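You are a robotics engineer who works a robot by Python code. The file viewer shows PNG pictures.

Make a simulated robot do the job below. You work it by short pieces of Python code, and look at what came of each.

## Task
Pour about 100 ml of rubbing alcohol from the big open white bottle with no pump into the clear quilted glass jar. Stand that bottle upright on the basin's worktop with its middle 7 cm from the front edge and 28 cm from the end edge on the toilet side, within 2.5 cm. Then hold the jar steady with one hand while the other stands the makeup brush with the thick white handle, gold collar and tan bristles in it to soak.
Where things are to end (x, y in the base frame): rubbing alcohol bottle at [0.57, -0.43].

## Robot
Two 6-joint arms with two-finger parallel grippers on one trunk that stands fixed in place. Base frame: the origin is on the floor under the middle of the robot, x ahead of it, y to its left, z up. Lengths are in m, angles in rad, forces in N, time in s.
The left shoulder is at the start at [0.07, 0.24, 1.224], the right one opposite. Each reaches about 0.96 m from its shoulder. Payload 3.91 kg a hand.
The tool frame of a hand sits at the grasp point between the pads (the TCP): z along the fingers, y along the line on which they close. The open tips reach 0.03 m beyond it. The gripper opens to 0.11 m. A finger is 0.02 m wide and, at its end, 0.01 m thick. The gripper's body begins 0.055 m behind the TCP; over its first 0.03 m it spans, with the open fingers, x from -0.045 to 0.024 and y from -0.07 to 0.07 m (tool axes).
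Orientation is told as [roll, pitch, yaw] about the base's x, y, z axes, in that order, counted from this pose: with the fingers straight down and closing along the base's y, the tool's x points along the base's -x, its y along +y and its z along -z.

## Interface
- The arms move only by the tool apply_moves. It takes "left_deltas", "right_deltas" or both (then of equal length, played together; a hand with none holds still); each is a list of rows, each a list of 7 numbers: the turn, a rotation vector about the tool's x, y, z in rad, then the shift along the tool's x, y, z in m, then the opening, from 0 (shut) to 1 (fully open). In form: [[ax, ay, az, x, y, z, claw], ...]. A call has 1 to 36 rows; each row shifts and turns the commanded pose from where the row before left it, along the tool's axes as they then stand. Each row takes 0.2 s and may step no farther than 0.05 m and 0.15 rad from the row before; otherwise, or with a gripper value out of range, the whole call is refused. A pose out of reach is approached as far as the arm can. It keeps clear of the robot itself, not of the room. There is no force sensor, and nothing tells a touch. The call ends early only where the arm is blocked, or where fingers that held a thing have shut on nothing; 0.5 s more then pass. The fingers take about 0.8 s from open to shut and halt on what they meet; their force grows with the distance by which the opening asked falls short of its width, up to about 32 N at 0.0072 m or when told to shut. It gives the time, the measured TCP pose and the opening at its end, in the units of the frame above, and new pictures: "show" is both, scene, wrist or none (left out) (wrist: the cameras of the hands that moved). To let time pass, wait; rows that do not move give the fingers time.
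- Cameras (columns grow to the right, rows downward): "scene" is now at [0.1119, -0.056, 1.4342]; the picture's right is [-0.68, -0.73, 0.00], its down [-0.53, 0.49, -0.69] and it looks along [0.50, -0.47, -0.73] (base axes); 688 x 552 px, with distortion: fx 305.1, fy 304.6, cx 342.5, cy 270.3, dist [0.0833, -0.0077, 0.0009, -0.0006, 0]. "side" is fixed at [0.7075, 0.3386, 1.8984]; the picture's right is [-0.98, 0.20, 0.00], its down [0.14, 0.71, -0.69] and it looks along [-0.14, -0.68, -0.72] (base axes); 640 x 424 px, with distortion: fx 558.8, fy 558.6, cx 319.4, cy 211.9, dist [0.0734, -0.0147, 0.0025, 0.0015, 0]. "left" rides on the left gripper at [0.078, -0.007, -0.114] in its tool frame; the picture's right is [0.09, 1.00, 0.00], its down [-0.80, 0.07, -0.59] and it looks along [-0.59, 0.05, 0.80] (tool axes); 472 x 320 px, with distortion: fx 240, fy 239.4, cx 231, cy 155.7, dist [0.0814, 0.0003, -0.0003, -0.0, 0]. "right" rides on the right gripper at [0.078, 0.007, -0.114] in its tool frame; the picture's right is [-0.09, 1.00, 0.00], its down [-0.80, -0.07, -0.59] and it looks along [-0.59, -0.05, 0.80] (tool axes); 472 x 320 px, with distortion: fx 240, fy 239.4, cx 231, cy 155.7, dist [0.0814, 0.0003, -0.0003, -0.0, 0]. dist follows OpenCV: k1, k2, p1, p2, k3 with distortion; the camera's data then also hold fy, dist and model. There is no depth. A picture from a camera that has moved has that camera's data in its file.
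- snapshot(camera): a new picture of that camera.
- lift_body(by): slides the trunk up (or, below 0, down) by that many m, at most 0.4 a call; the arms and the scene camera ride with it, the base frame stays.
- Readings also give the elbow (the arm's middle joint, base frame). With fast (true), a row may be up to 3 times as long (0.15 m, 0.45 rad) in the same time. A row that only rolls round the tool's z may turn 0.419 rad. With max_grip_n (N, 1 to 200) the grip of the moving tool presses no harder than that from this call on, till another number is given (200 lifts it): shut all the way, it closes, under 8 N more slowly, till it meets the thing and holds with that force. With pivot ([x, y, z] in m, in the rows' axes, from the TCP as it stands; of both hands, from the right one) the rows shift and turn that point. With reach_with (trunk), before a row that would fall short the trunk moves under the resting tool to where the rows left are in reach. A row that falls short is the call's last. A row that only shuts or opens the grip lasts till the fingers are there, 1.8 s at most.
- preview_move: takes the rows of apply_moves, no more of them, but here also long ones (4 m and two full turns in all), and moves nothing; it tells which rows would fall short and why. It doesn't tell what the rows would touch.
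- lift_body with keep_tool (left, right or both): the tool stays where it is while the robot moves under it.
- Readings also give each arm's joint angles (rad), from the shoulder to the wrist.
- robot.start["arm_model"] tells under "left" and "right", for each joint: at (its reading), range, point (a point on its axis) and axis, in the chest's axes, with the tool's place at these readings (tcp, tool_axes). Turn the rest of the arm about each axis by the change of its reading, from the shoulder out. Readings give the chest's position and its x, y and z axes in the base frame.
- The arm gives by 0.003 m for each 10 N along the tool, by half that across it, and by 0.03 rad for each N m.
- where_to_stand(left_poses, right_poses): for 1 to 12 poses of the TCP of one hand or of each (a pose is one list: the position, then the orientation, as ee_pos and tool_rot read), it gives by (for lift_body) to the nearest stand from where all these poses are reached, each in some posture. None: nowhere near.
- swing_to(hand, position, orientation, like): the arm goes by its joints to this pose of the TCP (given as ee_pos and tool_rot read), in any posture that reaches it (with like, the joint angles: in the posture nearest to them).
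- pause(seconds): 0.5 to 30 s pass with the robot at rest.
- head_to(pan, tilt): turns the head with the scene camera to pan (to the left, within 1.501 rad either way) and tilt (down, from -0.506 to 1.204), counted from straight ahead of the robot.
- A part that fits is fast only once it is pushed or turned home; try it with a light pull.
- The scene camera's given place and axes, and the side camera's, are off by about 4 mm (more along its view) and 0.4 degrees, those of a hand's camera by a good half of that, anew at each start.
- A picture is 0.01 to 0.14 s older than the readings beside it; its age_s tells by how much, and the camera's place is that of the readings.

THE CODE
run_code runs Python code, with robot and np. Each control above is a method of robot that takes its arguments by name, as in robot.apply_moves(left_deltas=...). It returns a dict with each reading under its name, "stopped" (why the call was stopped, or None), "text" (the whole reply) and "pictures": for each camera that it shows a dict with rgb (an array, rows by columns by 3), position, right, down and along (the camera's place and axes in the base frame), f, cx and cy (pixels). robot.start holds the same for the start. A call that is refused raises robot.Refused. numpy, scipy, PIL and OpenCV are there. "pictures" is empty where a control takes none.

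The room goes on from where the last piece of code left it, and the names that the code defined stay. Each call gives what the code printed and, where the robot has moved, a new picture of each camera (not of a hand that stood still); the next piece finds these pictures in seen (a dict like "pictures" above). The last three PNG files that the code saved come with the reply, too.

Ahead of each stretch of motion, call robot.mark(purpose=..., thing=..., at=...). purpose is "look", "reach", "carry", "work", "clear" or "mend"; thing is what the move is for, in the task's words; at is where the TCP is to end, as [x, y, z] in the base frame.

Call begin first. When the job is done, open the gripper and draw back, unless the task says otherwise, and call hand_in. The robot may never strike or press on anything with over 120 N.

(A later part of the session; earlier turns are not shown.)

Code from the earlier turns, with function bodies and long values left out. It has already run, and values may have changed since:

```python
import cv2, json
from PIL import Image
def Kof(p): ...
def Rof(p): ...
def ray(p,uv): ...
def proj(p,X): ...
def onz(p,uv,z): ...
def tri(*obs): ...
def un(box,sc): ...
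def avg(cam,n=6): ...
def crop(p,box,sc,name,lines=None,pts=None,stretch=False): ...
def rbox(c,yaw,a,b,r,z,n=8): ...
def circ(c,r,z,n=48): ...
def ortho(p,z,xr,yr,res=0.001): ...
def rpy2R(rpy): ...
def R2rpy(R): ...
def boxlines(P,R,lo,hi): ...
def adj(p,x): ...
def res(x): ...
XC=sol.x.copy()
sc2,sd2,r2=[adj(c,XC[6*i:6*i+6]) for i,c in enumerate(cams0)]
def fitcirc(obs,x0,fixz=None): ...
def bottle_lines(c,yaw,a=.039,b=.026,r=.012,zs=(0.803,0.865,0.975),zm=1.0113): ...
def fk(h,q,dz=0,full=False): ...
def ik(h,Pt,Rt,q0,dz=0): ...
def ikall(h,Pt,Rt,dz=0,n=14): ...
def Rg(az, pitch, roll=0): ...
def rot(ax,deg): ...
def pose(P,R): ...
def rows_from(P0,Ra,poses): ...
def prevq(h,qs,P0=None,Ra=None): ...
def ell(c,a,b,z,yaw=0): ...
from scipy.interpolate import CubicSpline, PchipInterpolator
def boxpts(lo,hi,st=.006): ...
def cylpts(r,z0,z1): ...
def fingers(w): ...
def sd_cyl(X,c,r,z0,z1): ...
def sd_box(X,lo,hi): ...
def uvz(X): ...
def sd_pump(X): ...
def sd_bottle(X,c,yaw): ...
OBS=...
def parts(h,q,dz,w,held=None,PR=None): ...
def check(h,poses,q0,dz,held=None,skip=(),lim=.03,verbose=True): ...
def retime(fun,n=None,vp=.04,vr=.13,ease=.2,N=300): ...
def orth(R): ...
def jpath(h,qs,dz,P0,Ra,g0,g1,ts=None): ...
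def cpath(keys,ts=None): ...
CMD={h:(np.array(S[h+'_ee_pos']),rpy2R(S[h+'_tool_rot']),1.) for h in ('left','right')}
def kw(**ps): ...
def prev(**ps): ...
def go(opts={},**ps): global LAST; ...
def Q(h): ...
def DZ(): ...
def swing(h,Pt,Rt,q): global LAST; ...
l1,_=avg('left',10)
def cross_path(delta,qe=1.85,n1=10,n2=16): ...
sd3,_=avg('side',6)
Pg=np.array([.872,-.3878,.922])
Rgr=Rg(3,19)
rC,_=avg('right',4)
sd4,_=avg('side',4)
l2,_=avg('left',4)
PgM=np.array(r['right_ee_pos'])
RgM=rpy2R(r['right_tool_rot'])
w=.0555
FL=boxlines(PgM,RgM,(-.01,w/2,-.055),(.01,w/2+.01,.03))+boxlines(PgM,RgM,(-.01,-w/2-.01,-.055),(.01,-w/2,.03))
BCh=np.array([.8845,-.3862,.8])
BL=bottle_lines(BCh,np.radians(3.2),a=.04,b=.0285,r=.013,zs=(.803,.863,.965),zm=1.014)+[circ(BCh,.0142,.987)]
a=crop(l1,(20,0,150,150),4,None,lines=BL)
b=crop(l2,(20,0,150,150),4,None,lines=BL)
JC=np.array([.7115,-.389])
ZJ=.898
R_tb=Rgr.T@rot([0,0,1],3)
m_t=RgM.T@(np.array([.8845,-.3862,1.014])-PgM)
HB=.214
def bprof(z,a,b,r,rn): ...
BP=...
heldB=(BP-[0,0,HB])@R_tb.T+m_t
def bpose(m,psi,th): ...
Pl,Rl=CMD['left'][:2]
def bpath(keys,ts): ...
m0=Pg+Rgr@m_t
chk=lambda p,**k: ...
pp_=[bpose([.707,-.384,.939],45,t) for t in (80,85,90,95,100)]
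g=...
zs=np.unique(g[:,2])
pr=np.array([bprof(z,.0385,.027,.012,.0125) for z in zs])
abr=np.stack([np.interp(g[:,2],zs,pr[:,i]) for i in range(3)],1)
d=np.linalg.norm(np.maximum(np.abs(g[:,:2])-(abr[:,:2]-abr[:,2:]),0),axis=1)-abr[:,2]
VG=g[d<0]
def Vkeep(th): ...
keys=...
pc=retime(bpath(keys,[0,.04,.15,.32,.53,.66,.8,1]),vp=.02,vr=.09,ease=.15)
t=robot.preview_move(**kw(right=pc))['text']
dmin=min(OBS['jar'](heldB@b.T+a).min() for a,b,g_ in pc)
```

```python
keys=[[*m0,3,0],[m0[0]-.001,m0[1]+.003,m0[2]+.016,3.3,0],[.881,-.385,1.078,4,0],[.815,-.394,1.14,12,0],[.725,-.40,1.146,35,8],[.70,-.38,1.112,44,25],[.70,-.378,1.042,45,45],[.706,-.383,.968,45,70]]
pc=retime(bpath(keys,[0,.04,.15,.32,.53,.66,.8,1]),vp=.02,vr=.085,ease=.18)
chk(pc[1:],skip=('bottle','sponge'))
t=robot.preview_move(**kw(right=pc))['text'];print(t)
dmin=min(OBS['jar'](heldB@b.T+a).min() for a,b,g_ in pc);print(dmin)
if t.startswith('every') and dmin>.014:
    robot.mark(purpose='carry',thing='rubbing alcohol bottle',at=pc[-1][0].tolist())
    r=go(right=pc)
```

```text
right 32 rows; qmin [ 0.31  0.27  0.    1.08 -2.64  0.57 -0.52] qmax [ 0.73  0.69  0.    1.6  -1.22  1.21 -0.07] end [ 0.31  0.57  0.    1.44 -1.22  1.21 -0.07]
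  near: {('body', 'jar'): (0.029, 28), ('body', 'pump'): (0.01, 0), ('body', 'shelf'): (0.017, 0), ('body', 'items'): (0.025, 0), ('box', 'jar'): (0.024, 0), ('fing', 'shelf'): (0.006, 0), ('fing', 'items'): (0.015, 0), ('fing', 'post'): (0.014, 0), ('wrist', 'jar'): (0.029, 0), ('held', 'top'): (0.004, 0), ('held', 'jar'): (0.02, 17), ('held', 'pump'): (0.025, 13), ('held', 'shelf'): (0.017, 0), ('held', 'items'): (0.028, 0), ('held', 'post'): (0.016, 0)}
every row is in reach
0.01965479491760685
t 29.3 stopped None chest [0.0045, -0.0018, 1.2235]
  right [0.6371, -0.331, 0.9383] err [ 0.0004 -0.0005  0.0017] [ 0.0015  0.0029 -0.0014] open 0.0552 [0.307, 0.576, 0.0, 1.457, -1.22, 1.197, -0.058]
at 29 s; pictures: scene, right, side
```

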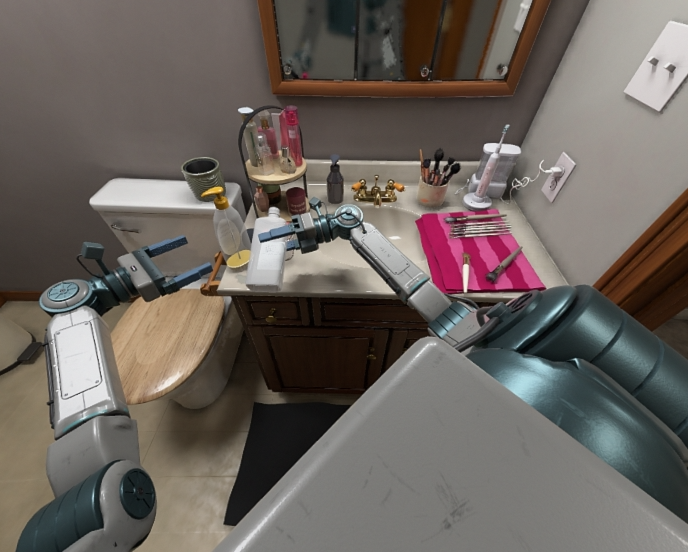

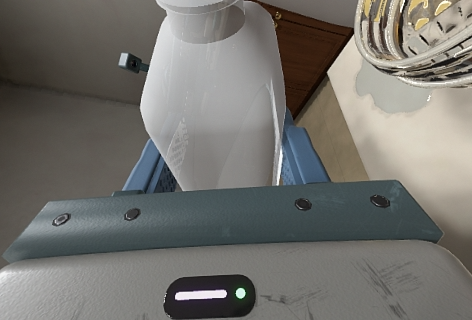

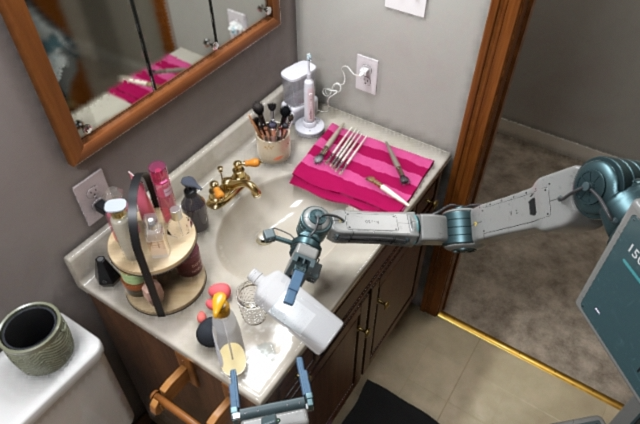

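```python
def fixed(cam,ref,n=5):
    p,_=avg(cam,n);q=dict(ref);q['rgb']=p['rgb'];return q
def blines(Pt,Rt,Rtb=None,mt=None):
    Rtb=R_tb if Rtb is None else Rtb;mt=m_t if mt is None else mt
    Ls=[rbox([0,0],0,.04,.0285,.013,z) for z in (.003,.162)]+[circ([0,0],.0142,HB),circ([0,0],.0142,.187)]
    return [((L-[0,0,HB])@Rtb.T+mt)@Rt.T+Pt for L in Ls]
Pn,Rn=CMD['right'][:2]
JL=[circ(JC,.032,ZJ),circ(JC,.0265,.803)]
l3=fixed('left',l1);s3=fixed('side',sd2);rD,_=avg('right',4);c3,_=avg('scene',4);c3=adj(c3,XC[:6])
crop(l3,(170,0,400,170),5,'a.png',lines=JL+blines(Pn,Rn))
crop(s3,(220,250,360,370),8,'b.png',lines=JL+blines(Pn,Rn))
crop(c3,(225,195,325,305),8,'c.png',lines=JL+blines(Pn,Rn))
```

```text
at 29 s; pictures: a.png, b.png, c.png
```

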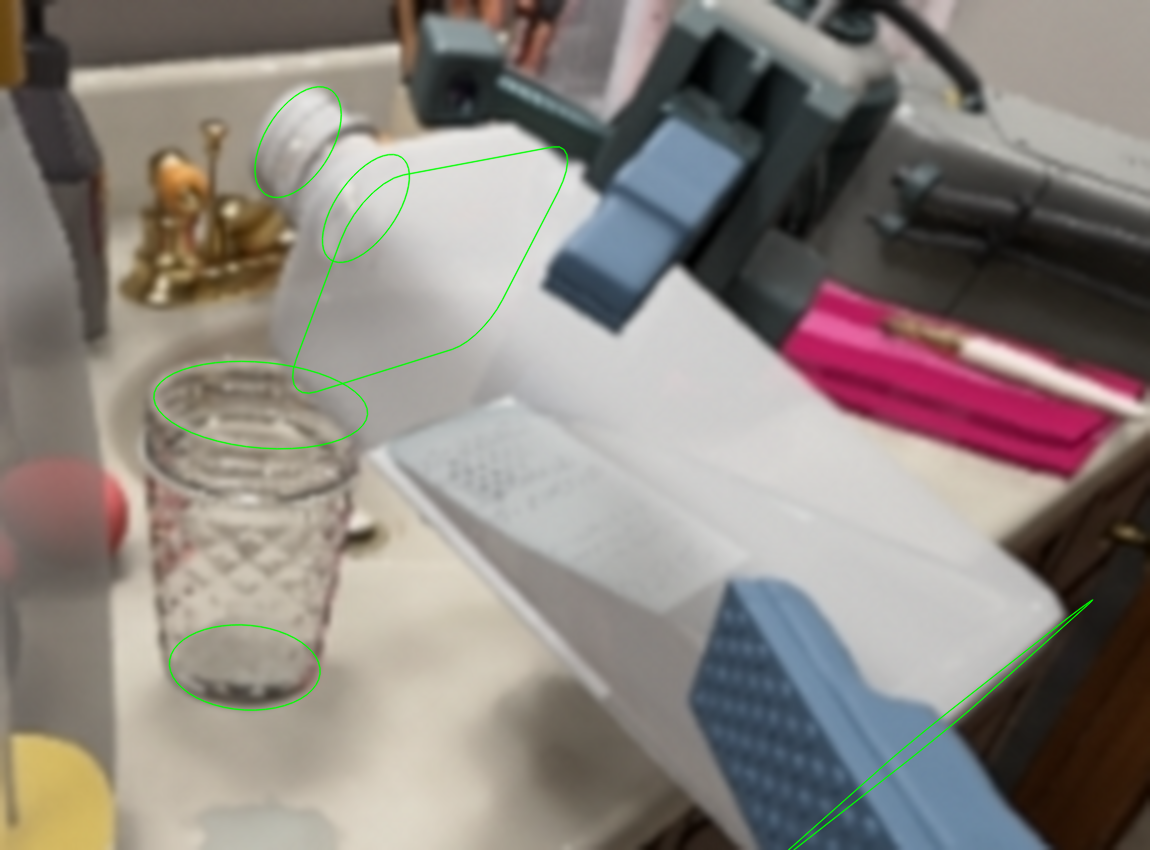

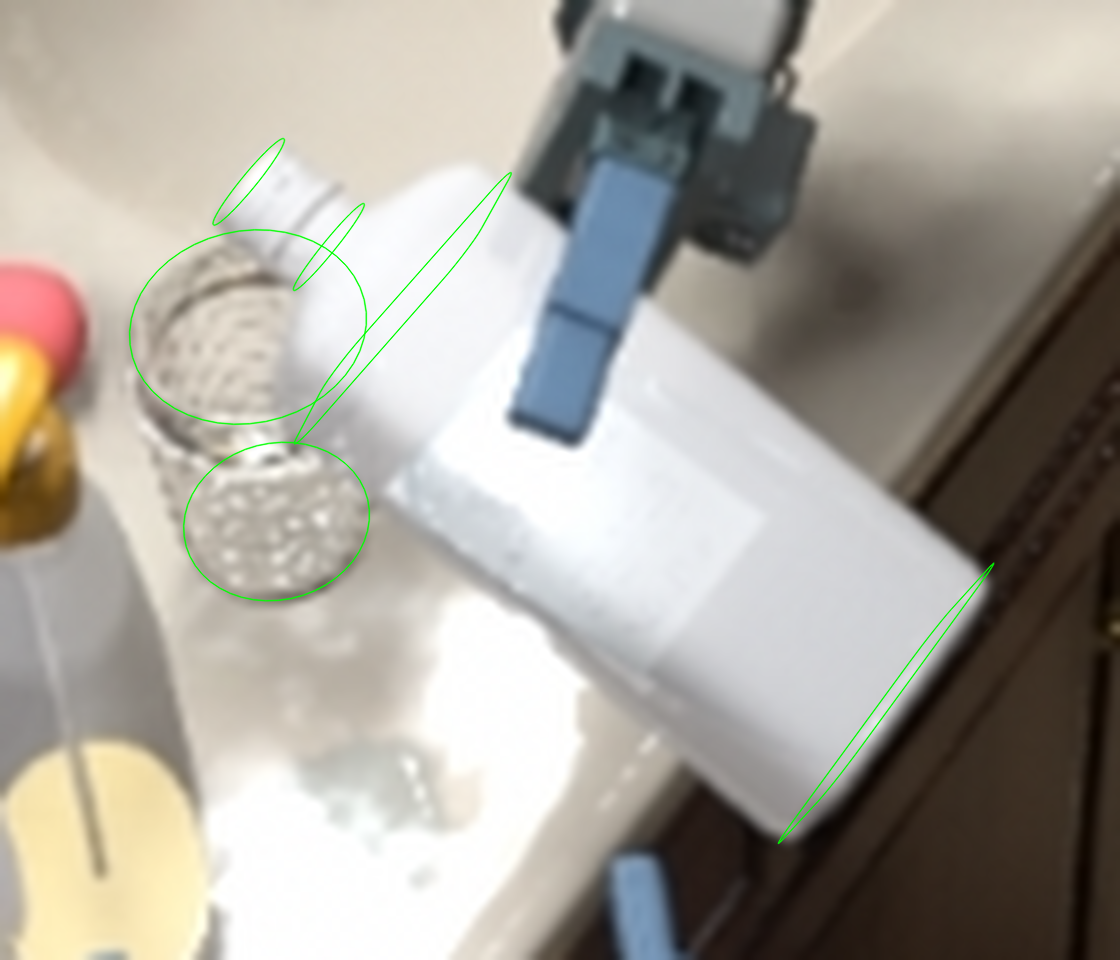

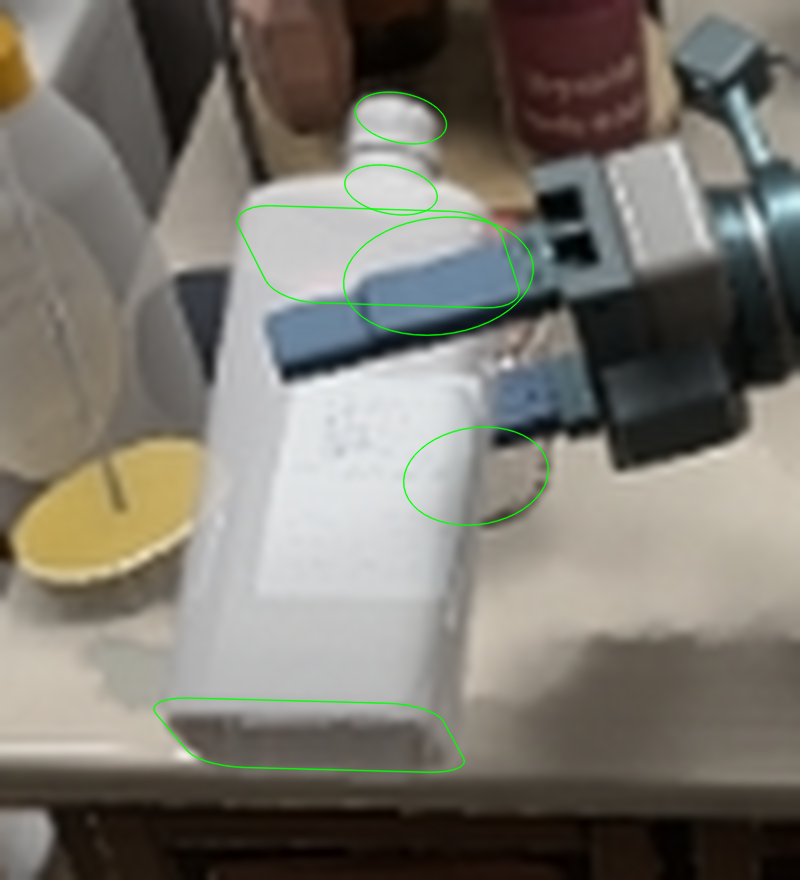

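```python
MP=np.array([.709,-.385,.940])
robot.mark(purpose='work',thing='rubbing alcohol bottle',at=bpose(MP,45,92)[0].tolist())
p=retime(bpath([[.706,-.383,.968,45,70],[*MP,45,87.5]],[0,1]),n=10,ease=.35)
chk(p,skip=('bottle',))
r=go(right=p);TH=87.5
def look(lines=True):
    global lN,sN,rN
    lN=fixed('left',l1,1);sN=fixed('side',sd2,1)
    a=crop(lN,(170,20,400,160),5,'a.png');crop(sN,(220,250,360,370),6,'b.png')
look()
```

```text
right 10 rows; qmin [ 0.31  0.56  0.    1.39 -1.21  1.21 -0.07] qmax [ 0.31  0.57  0.    1.43 -1.11  1.22  0.13] end [ 0.31  0.56  0.    1.39 -1.11  1.22  0.13]
  near: {('held', 'jar'): (0.016, 9)}
t 31.7 stopped None chest [0.0046, -0.0018, 1.2235]
  right [0.6354, -0.3281, 0.9363] err [-0.0004  0.0005  0.0003] [-0.0031  0.0018 -0.0002] open 0.0552 [0.304, 0.56, 0.0, 1.417, -1.117, 1.208, 0.147]
at 32 s; pictures: scene, right, side, a.png, b.png
```

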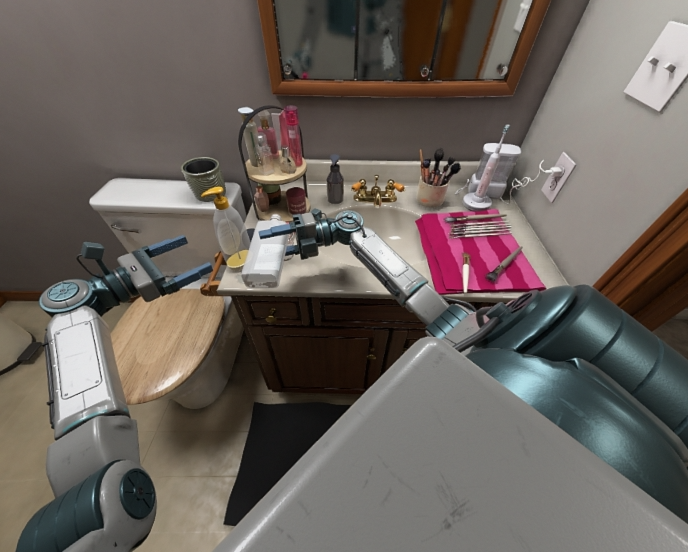

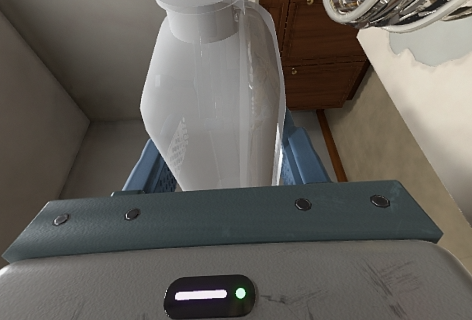

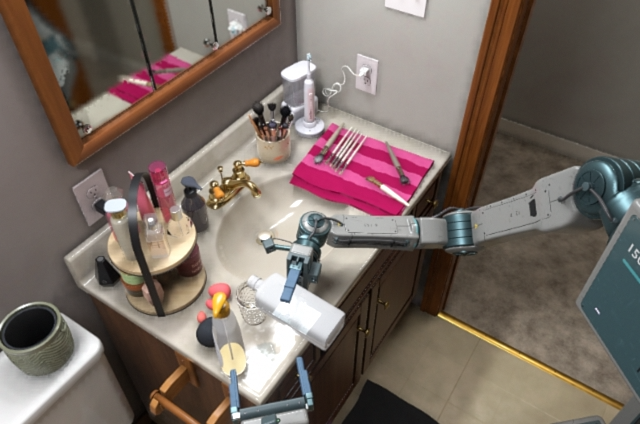

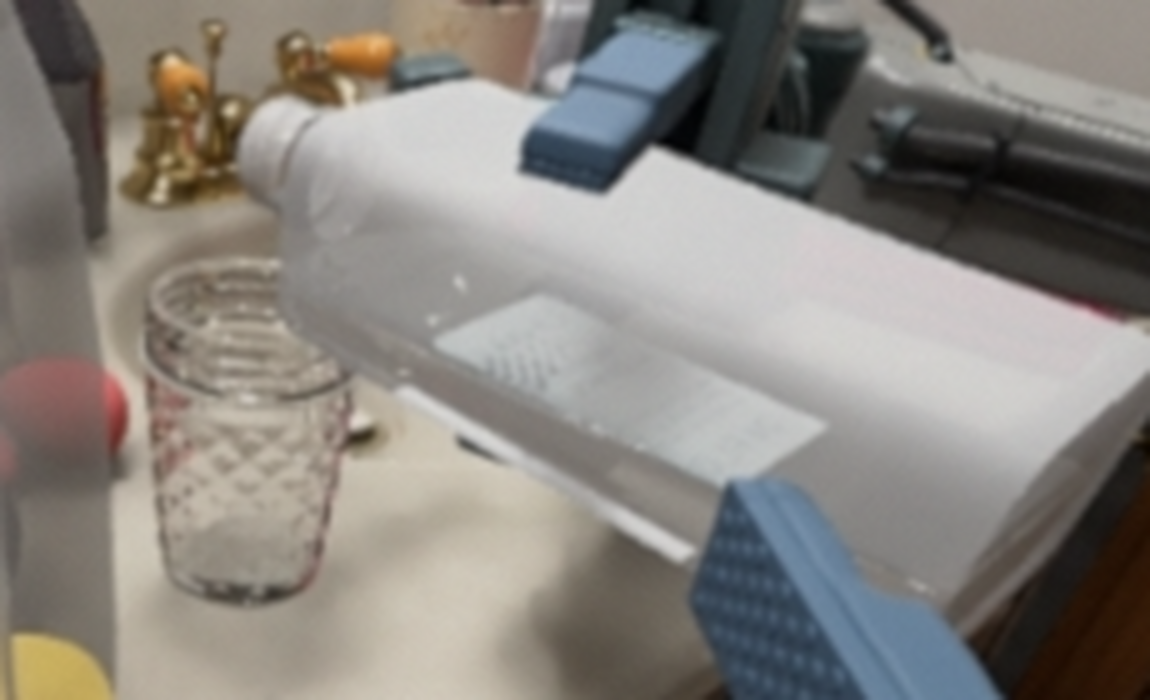

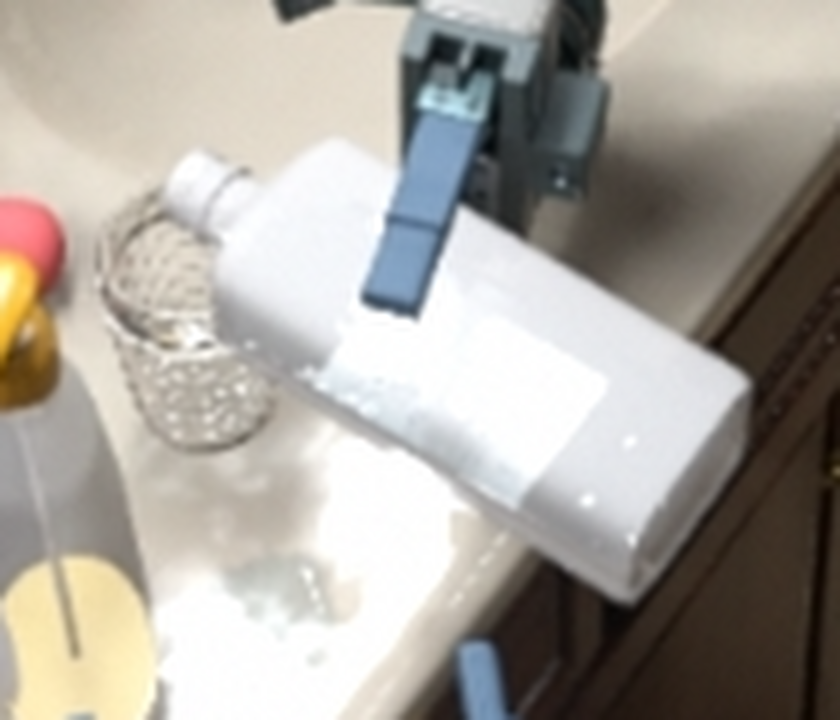

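```python
lE=fixed('left',l1,6);rE,_=avg('right',4);sE=fixed('side',sd2,4)
def tilt(to,n):
    global TH
    p=[bpose(MP,45,t) for t in np.linspace(TH,to,n+1)[1:]];TH=to;return go(right=p)
r=tilt(90.5,4)
fr=[fixed('left',l1,1)];rr=robot.snapshot(camera='right')['pictures']['right']
fr.append(fixed('left',l1,1))
JB=(188,35,252,148)
Image.fromarray(np.hstack([crop(f,JB,7,None) for f in [lE]+fr])).save('a.png')
Image.fromarray(np.hstack([crop(f,(130,0,300,190),4,None,stretch=(60,220)) for f in [rE,rr]])).save('b.png')
```

```text
t 34.0 stopped None chest [0.0046, -0.0018, 1.2235]
  right [0.6352, -0.3279, 0.942] err [-0.0006  0.0007  0.0012] [ 0.0002  0.0063 -0.0008] open 0.0552 [0.304, 0.56, 0.0, 1.419, -1.098, 1.204, 0.197]
at 35 s; pictures: scene, right, side, a.png, b.png
```

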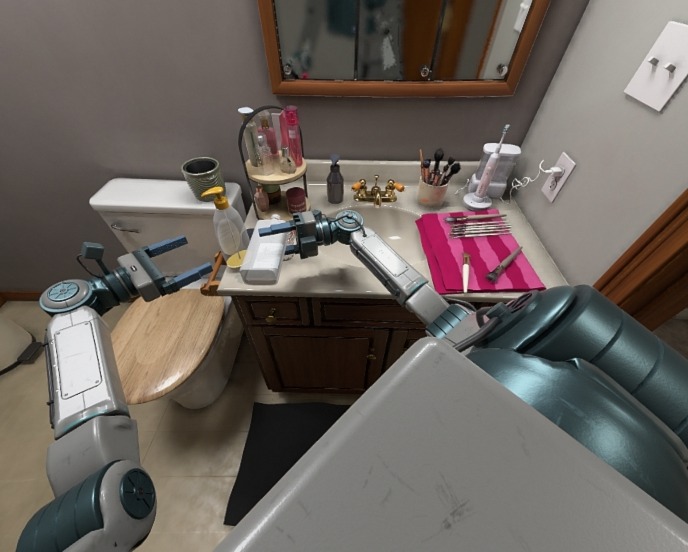

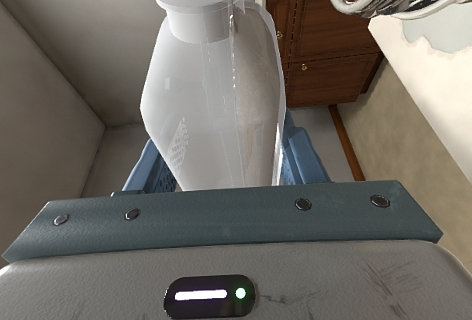

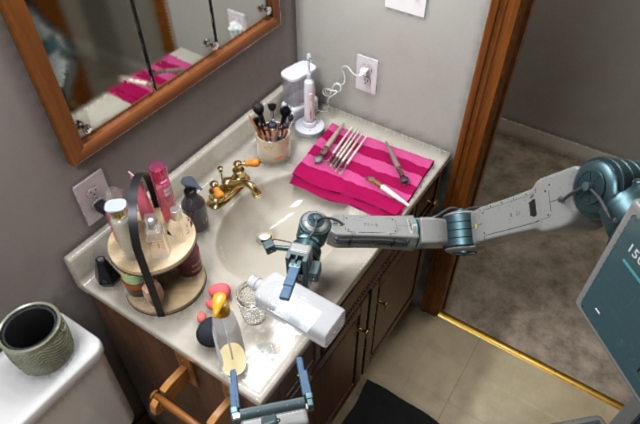

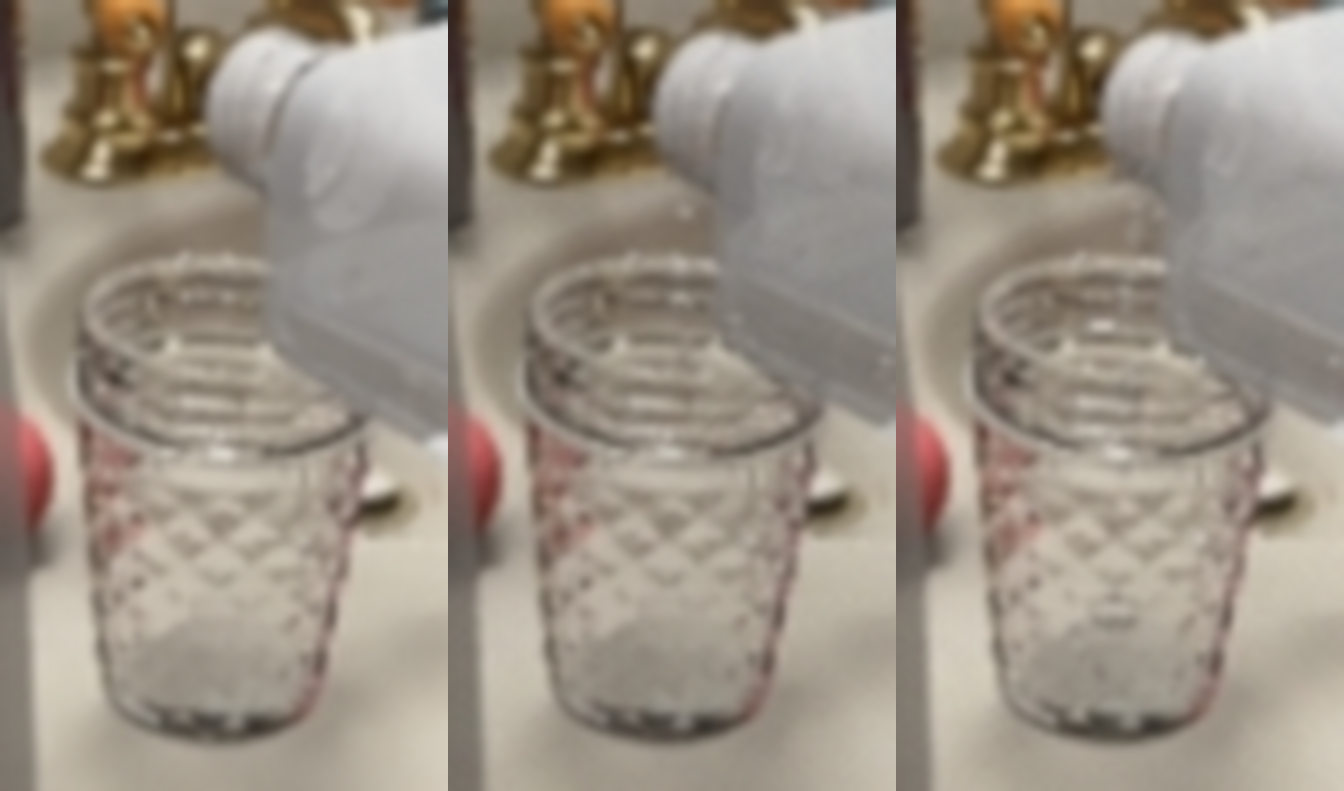

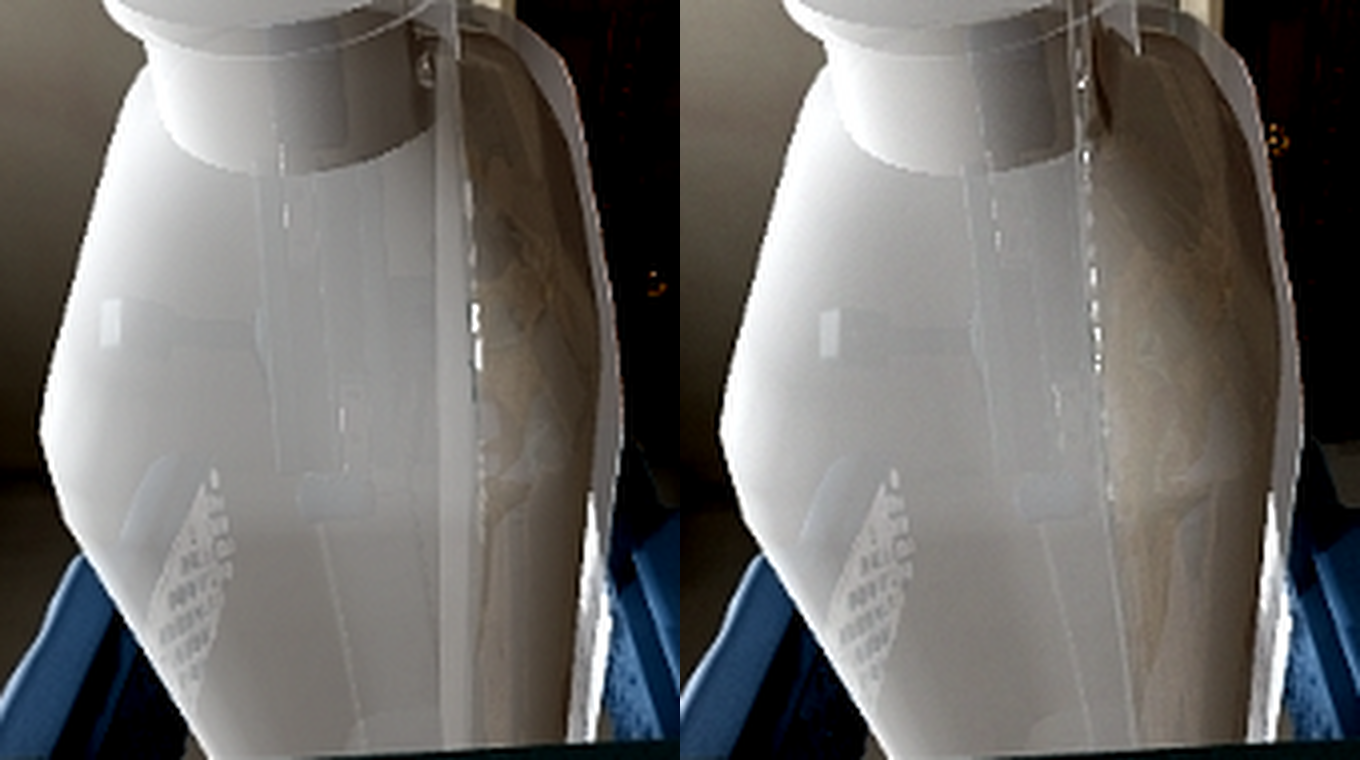

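```python
r=tilt(92.7,3)
fr=[fixed('left',l1,1)];r=robot.pause(seconds=1.0);print(r['t']);fr.append(fixed('left',l1,1));rr2=robot.snapshot(camera='right')['pictures']['right']
def diffim(f,ref,box,sc,gain=4):
    d=f['rgb'].astype(float).mean(2)-ref['rgb'].astype(float).mean(2);q=dict(f);q['rgb']=np.repeat(np.clip(128+gain*d,0,255)[...,None],3,2).astype(np.uint8);return crop(q,box,sc,None)
Image.fromarray(np.hstack([crop(f,JB,7,None) for f in fr]+[diffim(fr[-1],lE,JB,7)])).save('a.png')
Image.fromarray(np.hstack([crop(f,(130,0,300,190),4,None,stretch=(60,220)) for f in [rr,rr2]])).save('b.png')
```

```text
t 39.0 stopped None chest [0.0045, -0.0018, 1.2235]
  right [0.6367, -0.3283, 0.9449] err [0.0009 0.0003 0.0006] [ 0.0023 -0.0017 -0.0003] open 0.0552 [0.305, 0.56, 0.0, 1.419, -1.08, 1.201, 0.222]
40.4
at 41 s; pictures: scene, right, side, a.png, b.png
```

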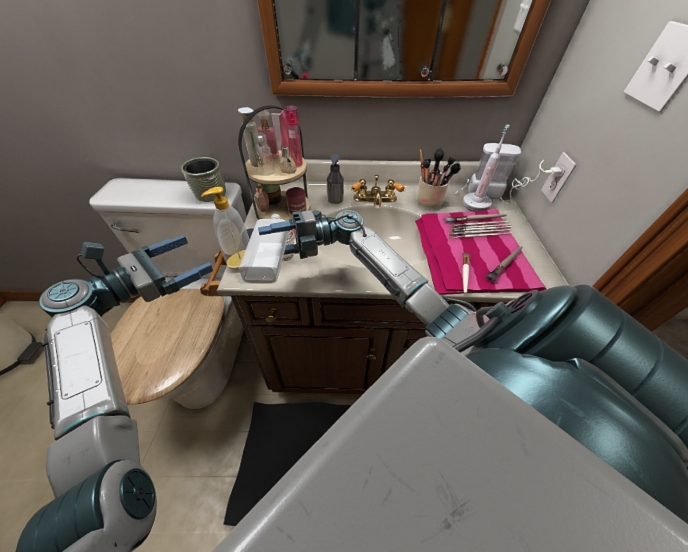

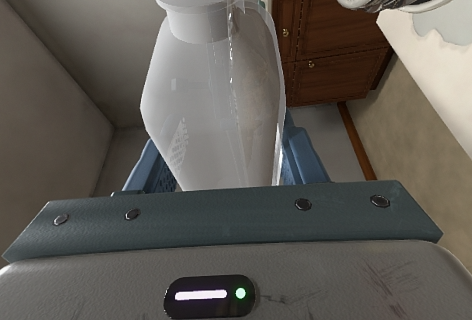

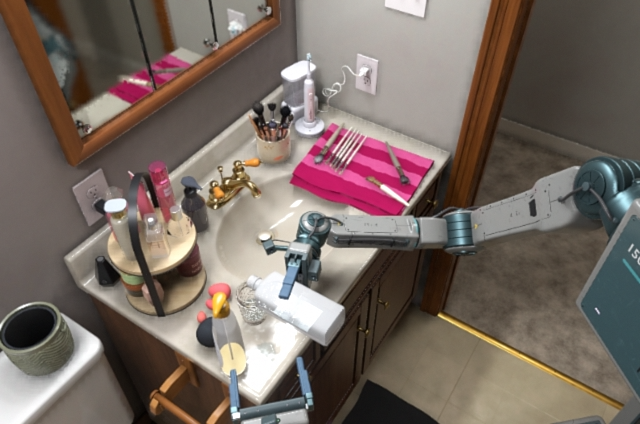

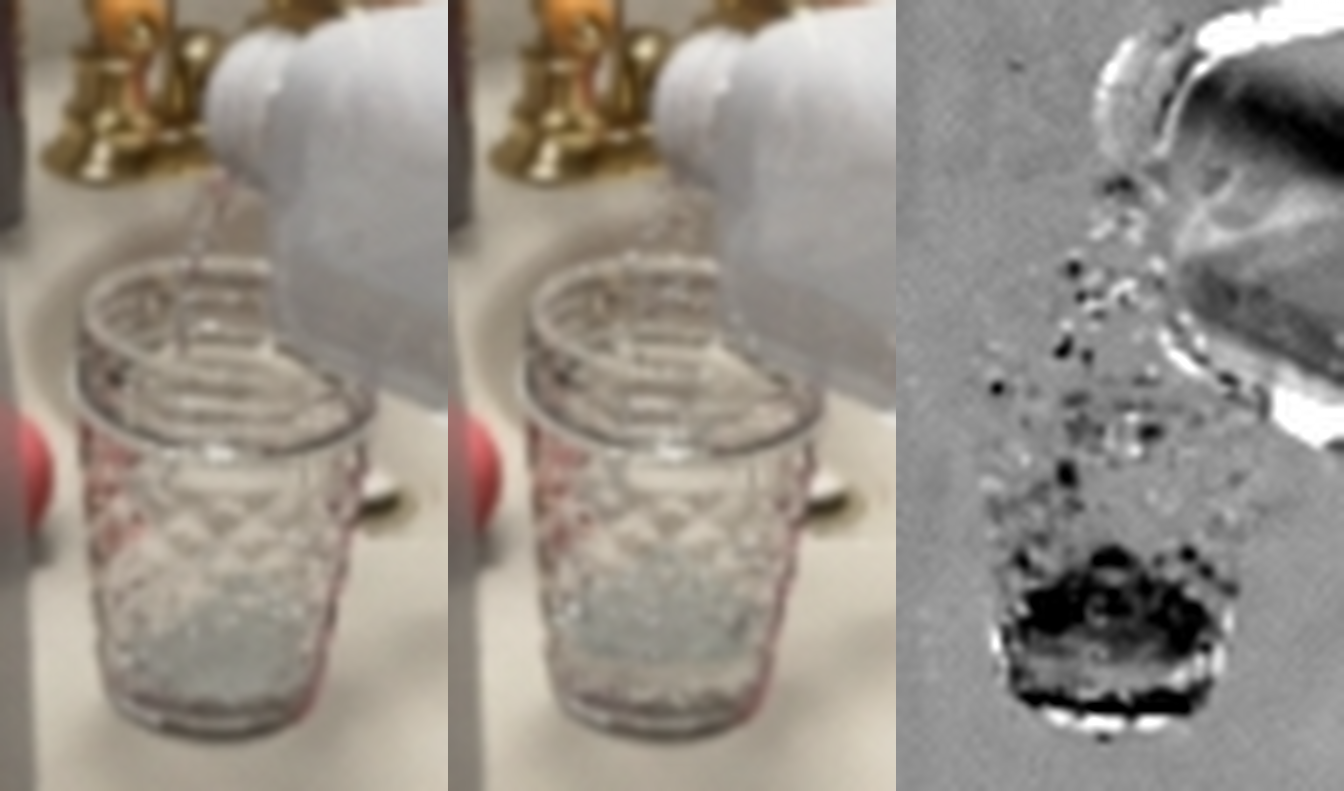

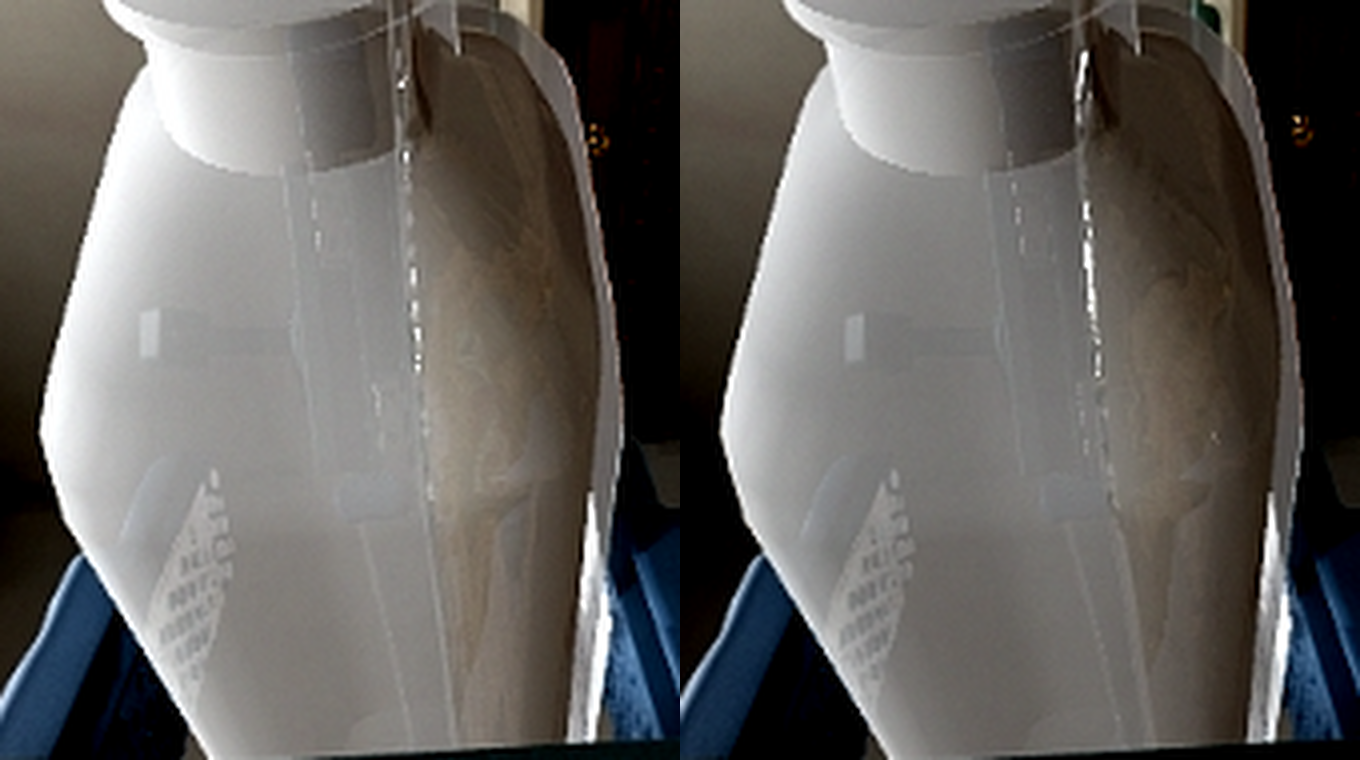

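```python
JCl=np.array([.7135,-.389])
rin=lambda z:.0258+(z-.823)*.083
def Vj(z): zz=np.linspace(.807,z,20);return float(np.mean(np.pi*rin(zz)**2)*(z-.807)*1e6)
ZS=np.arange(.808,.872,.001);MK=[]
for z in ZS:
    m=np.zeros((113*4,64*4),np.uint8);cv2.fillPoly(m,[((proj(l1,circ(JCl,rin(z),z,32))-JB[:2]+.5)*4).round().astype(np.int32)],255);MK.append(cv2.resize(m,(64,113),interpolation=cv2.INTER_AREA)/255.)
MK=np.array(MK)
def chroma(f):
    c=f['rgb'][JB[1]:JB[3],JB[0]:JB[2]].astype(float);return (c[...,2]-c[...,0])/(c.mean(2)+5)
cE=chroma(lE)
def level(f):
    d=chroma(f)-cE;d-=np.median(d[60:,-8:]);s=(MK*d).sum((1,2))/np.sqrt(MK.sum((1,2)));return float(ZS[s.argmax()])
f=fixed('left',l1,1);fr.append(f);zs_=[level(f) for f in fr];print(zs_,[round(Vj(z)) for z in zs_])
Image.fromarray(np.hstack([crop(f,JB,7,None,lines=[circ(JCl,rin(z),z)]) for f,z in list(zip(fr,zs_))[1:]]+[crop(fr[-1],JB,7,None)])).save('a.png')
```

```text
[0.8170000000000001, 0.8250000000000001, 0.8350000000000001] [19, 36, 58]
at 44 s; pictures: a.png
```

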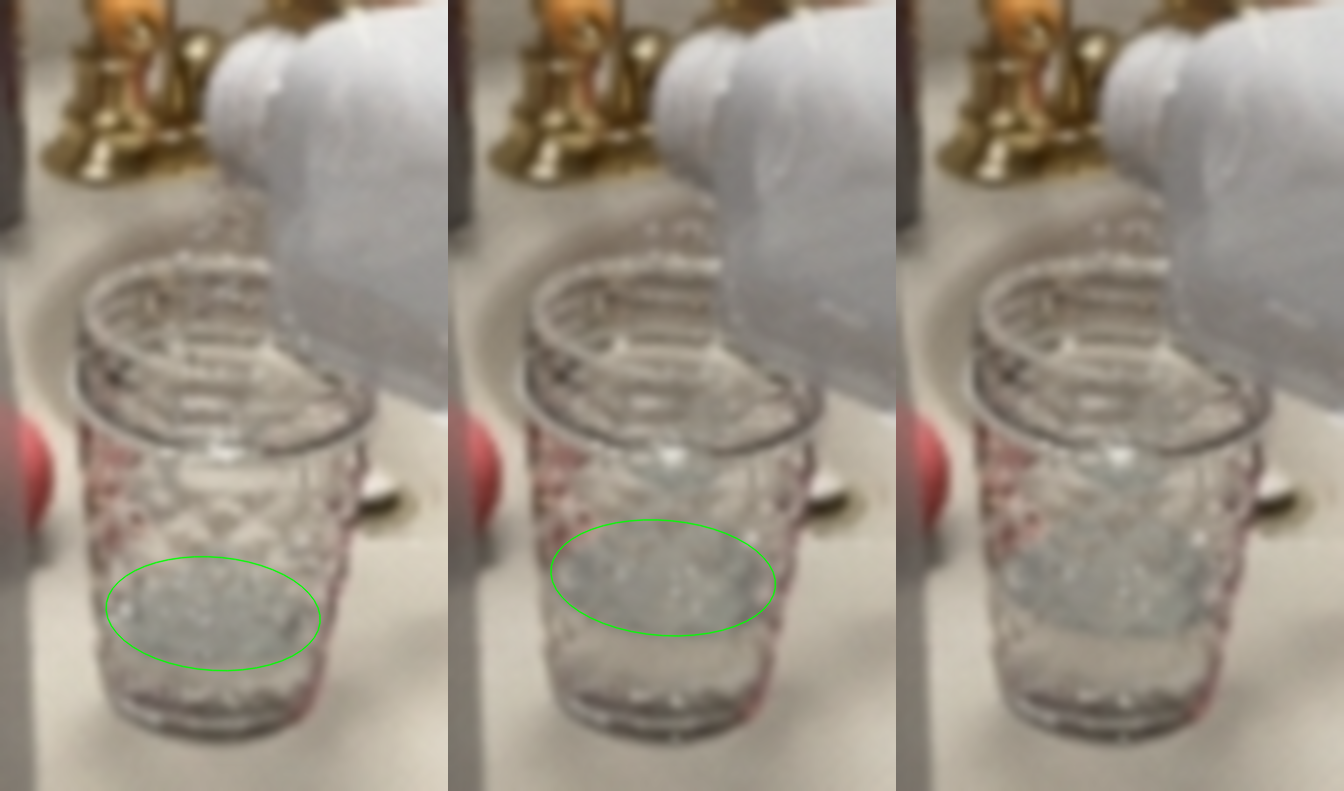

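```python
import time
f=fixed('left',l1,1);print(Vj(level(f)))
r=tilt(93.6,2);log=[]
for i in range(22):
    f=fixed('left',l1,1);z=level(f);log.append(round(Vj(z)))
    if Vj(z)>=94: break
    time.sleep(.15)
print(log);fL=f
r=tilt(85,4)
r=robot.pause(seconds=1.0)
f=fixed('left',l1,6);z=level(f);print(z,Vj(z));lF=f;rF,_=avg('right',4);sF=fixed('side',sd2,4)
Image.fromarray(np.hstack([crop(fL,JB,7,None),crop(f,JB,7,None,lines=[circ(JCl,rin(z),z)]),crop(f,JB,7,None)])).save('a.png')
Image.fromarray(np.hstack([crop(sE,(225,265,285,335),10,None),crop(sF,(225,265,285,335),10,None,lines=[circ(JC,rin(z),z)])])).save('b.png')
Image.fromarray(np.hstack([crop(f,(130,0,300,190),4,None,stretch=(60,220)) for f in [rE,rF]])).save('c.png')
```

```text
66.98275062323111
t 48.4 stopped None chest [0.0045, -0.0018, 1.2235]
  right [0.6351, -0.3284, 0.9456] err [-0.0008  0.0003 -0.0002] [ 0.     -0.0016 -0.0005] open 0.055 [0.305, 0.56, 0.0, 1.419, -1.077, 1.201, 0.236]
[69, 76, 79, 79, 84, 86, 84, 84, 84, 86, 86, 86, 86, 86, 88, 88, 86, 91, 91, 93, 93, 91]
t 57.5 stopped None chest [0.0045, -0.0017, 1.2235]
  right [0.6369, -0.3276, 0.9321] err [0.0009 0.0012 0.0001] [0.0057 0.0033 0.0013] open 0.0549 [0.305, 0.555, 0.0, 1.408, -1.127, 1.213, 0.11]
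0.8500000000000001 93.28900104362181
at 59 s; pictures: scene, right, side, a.png, b.png, c.png
```

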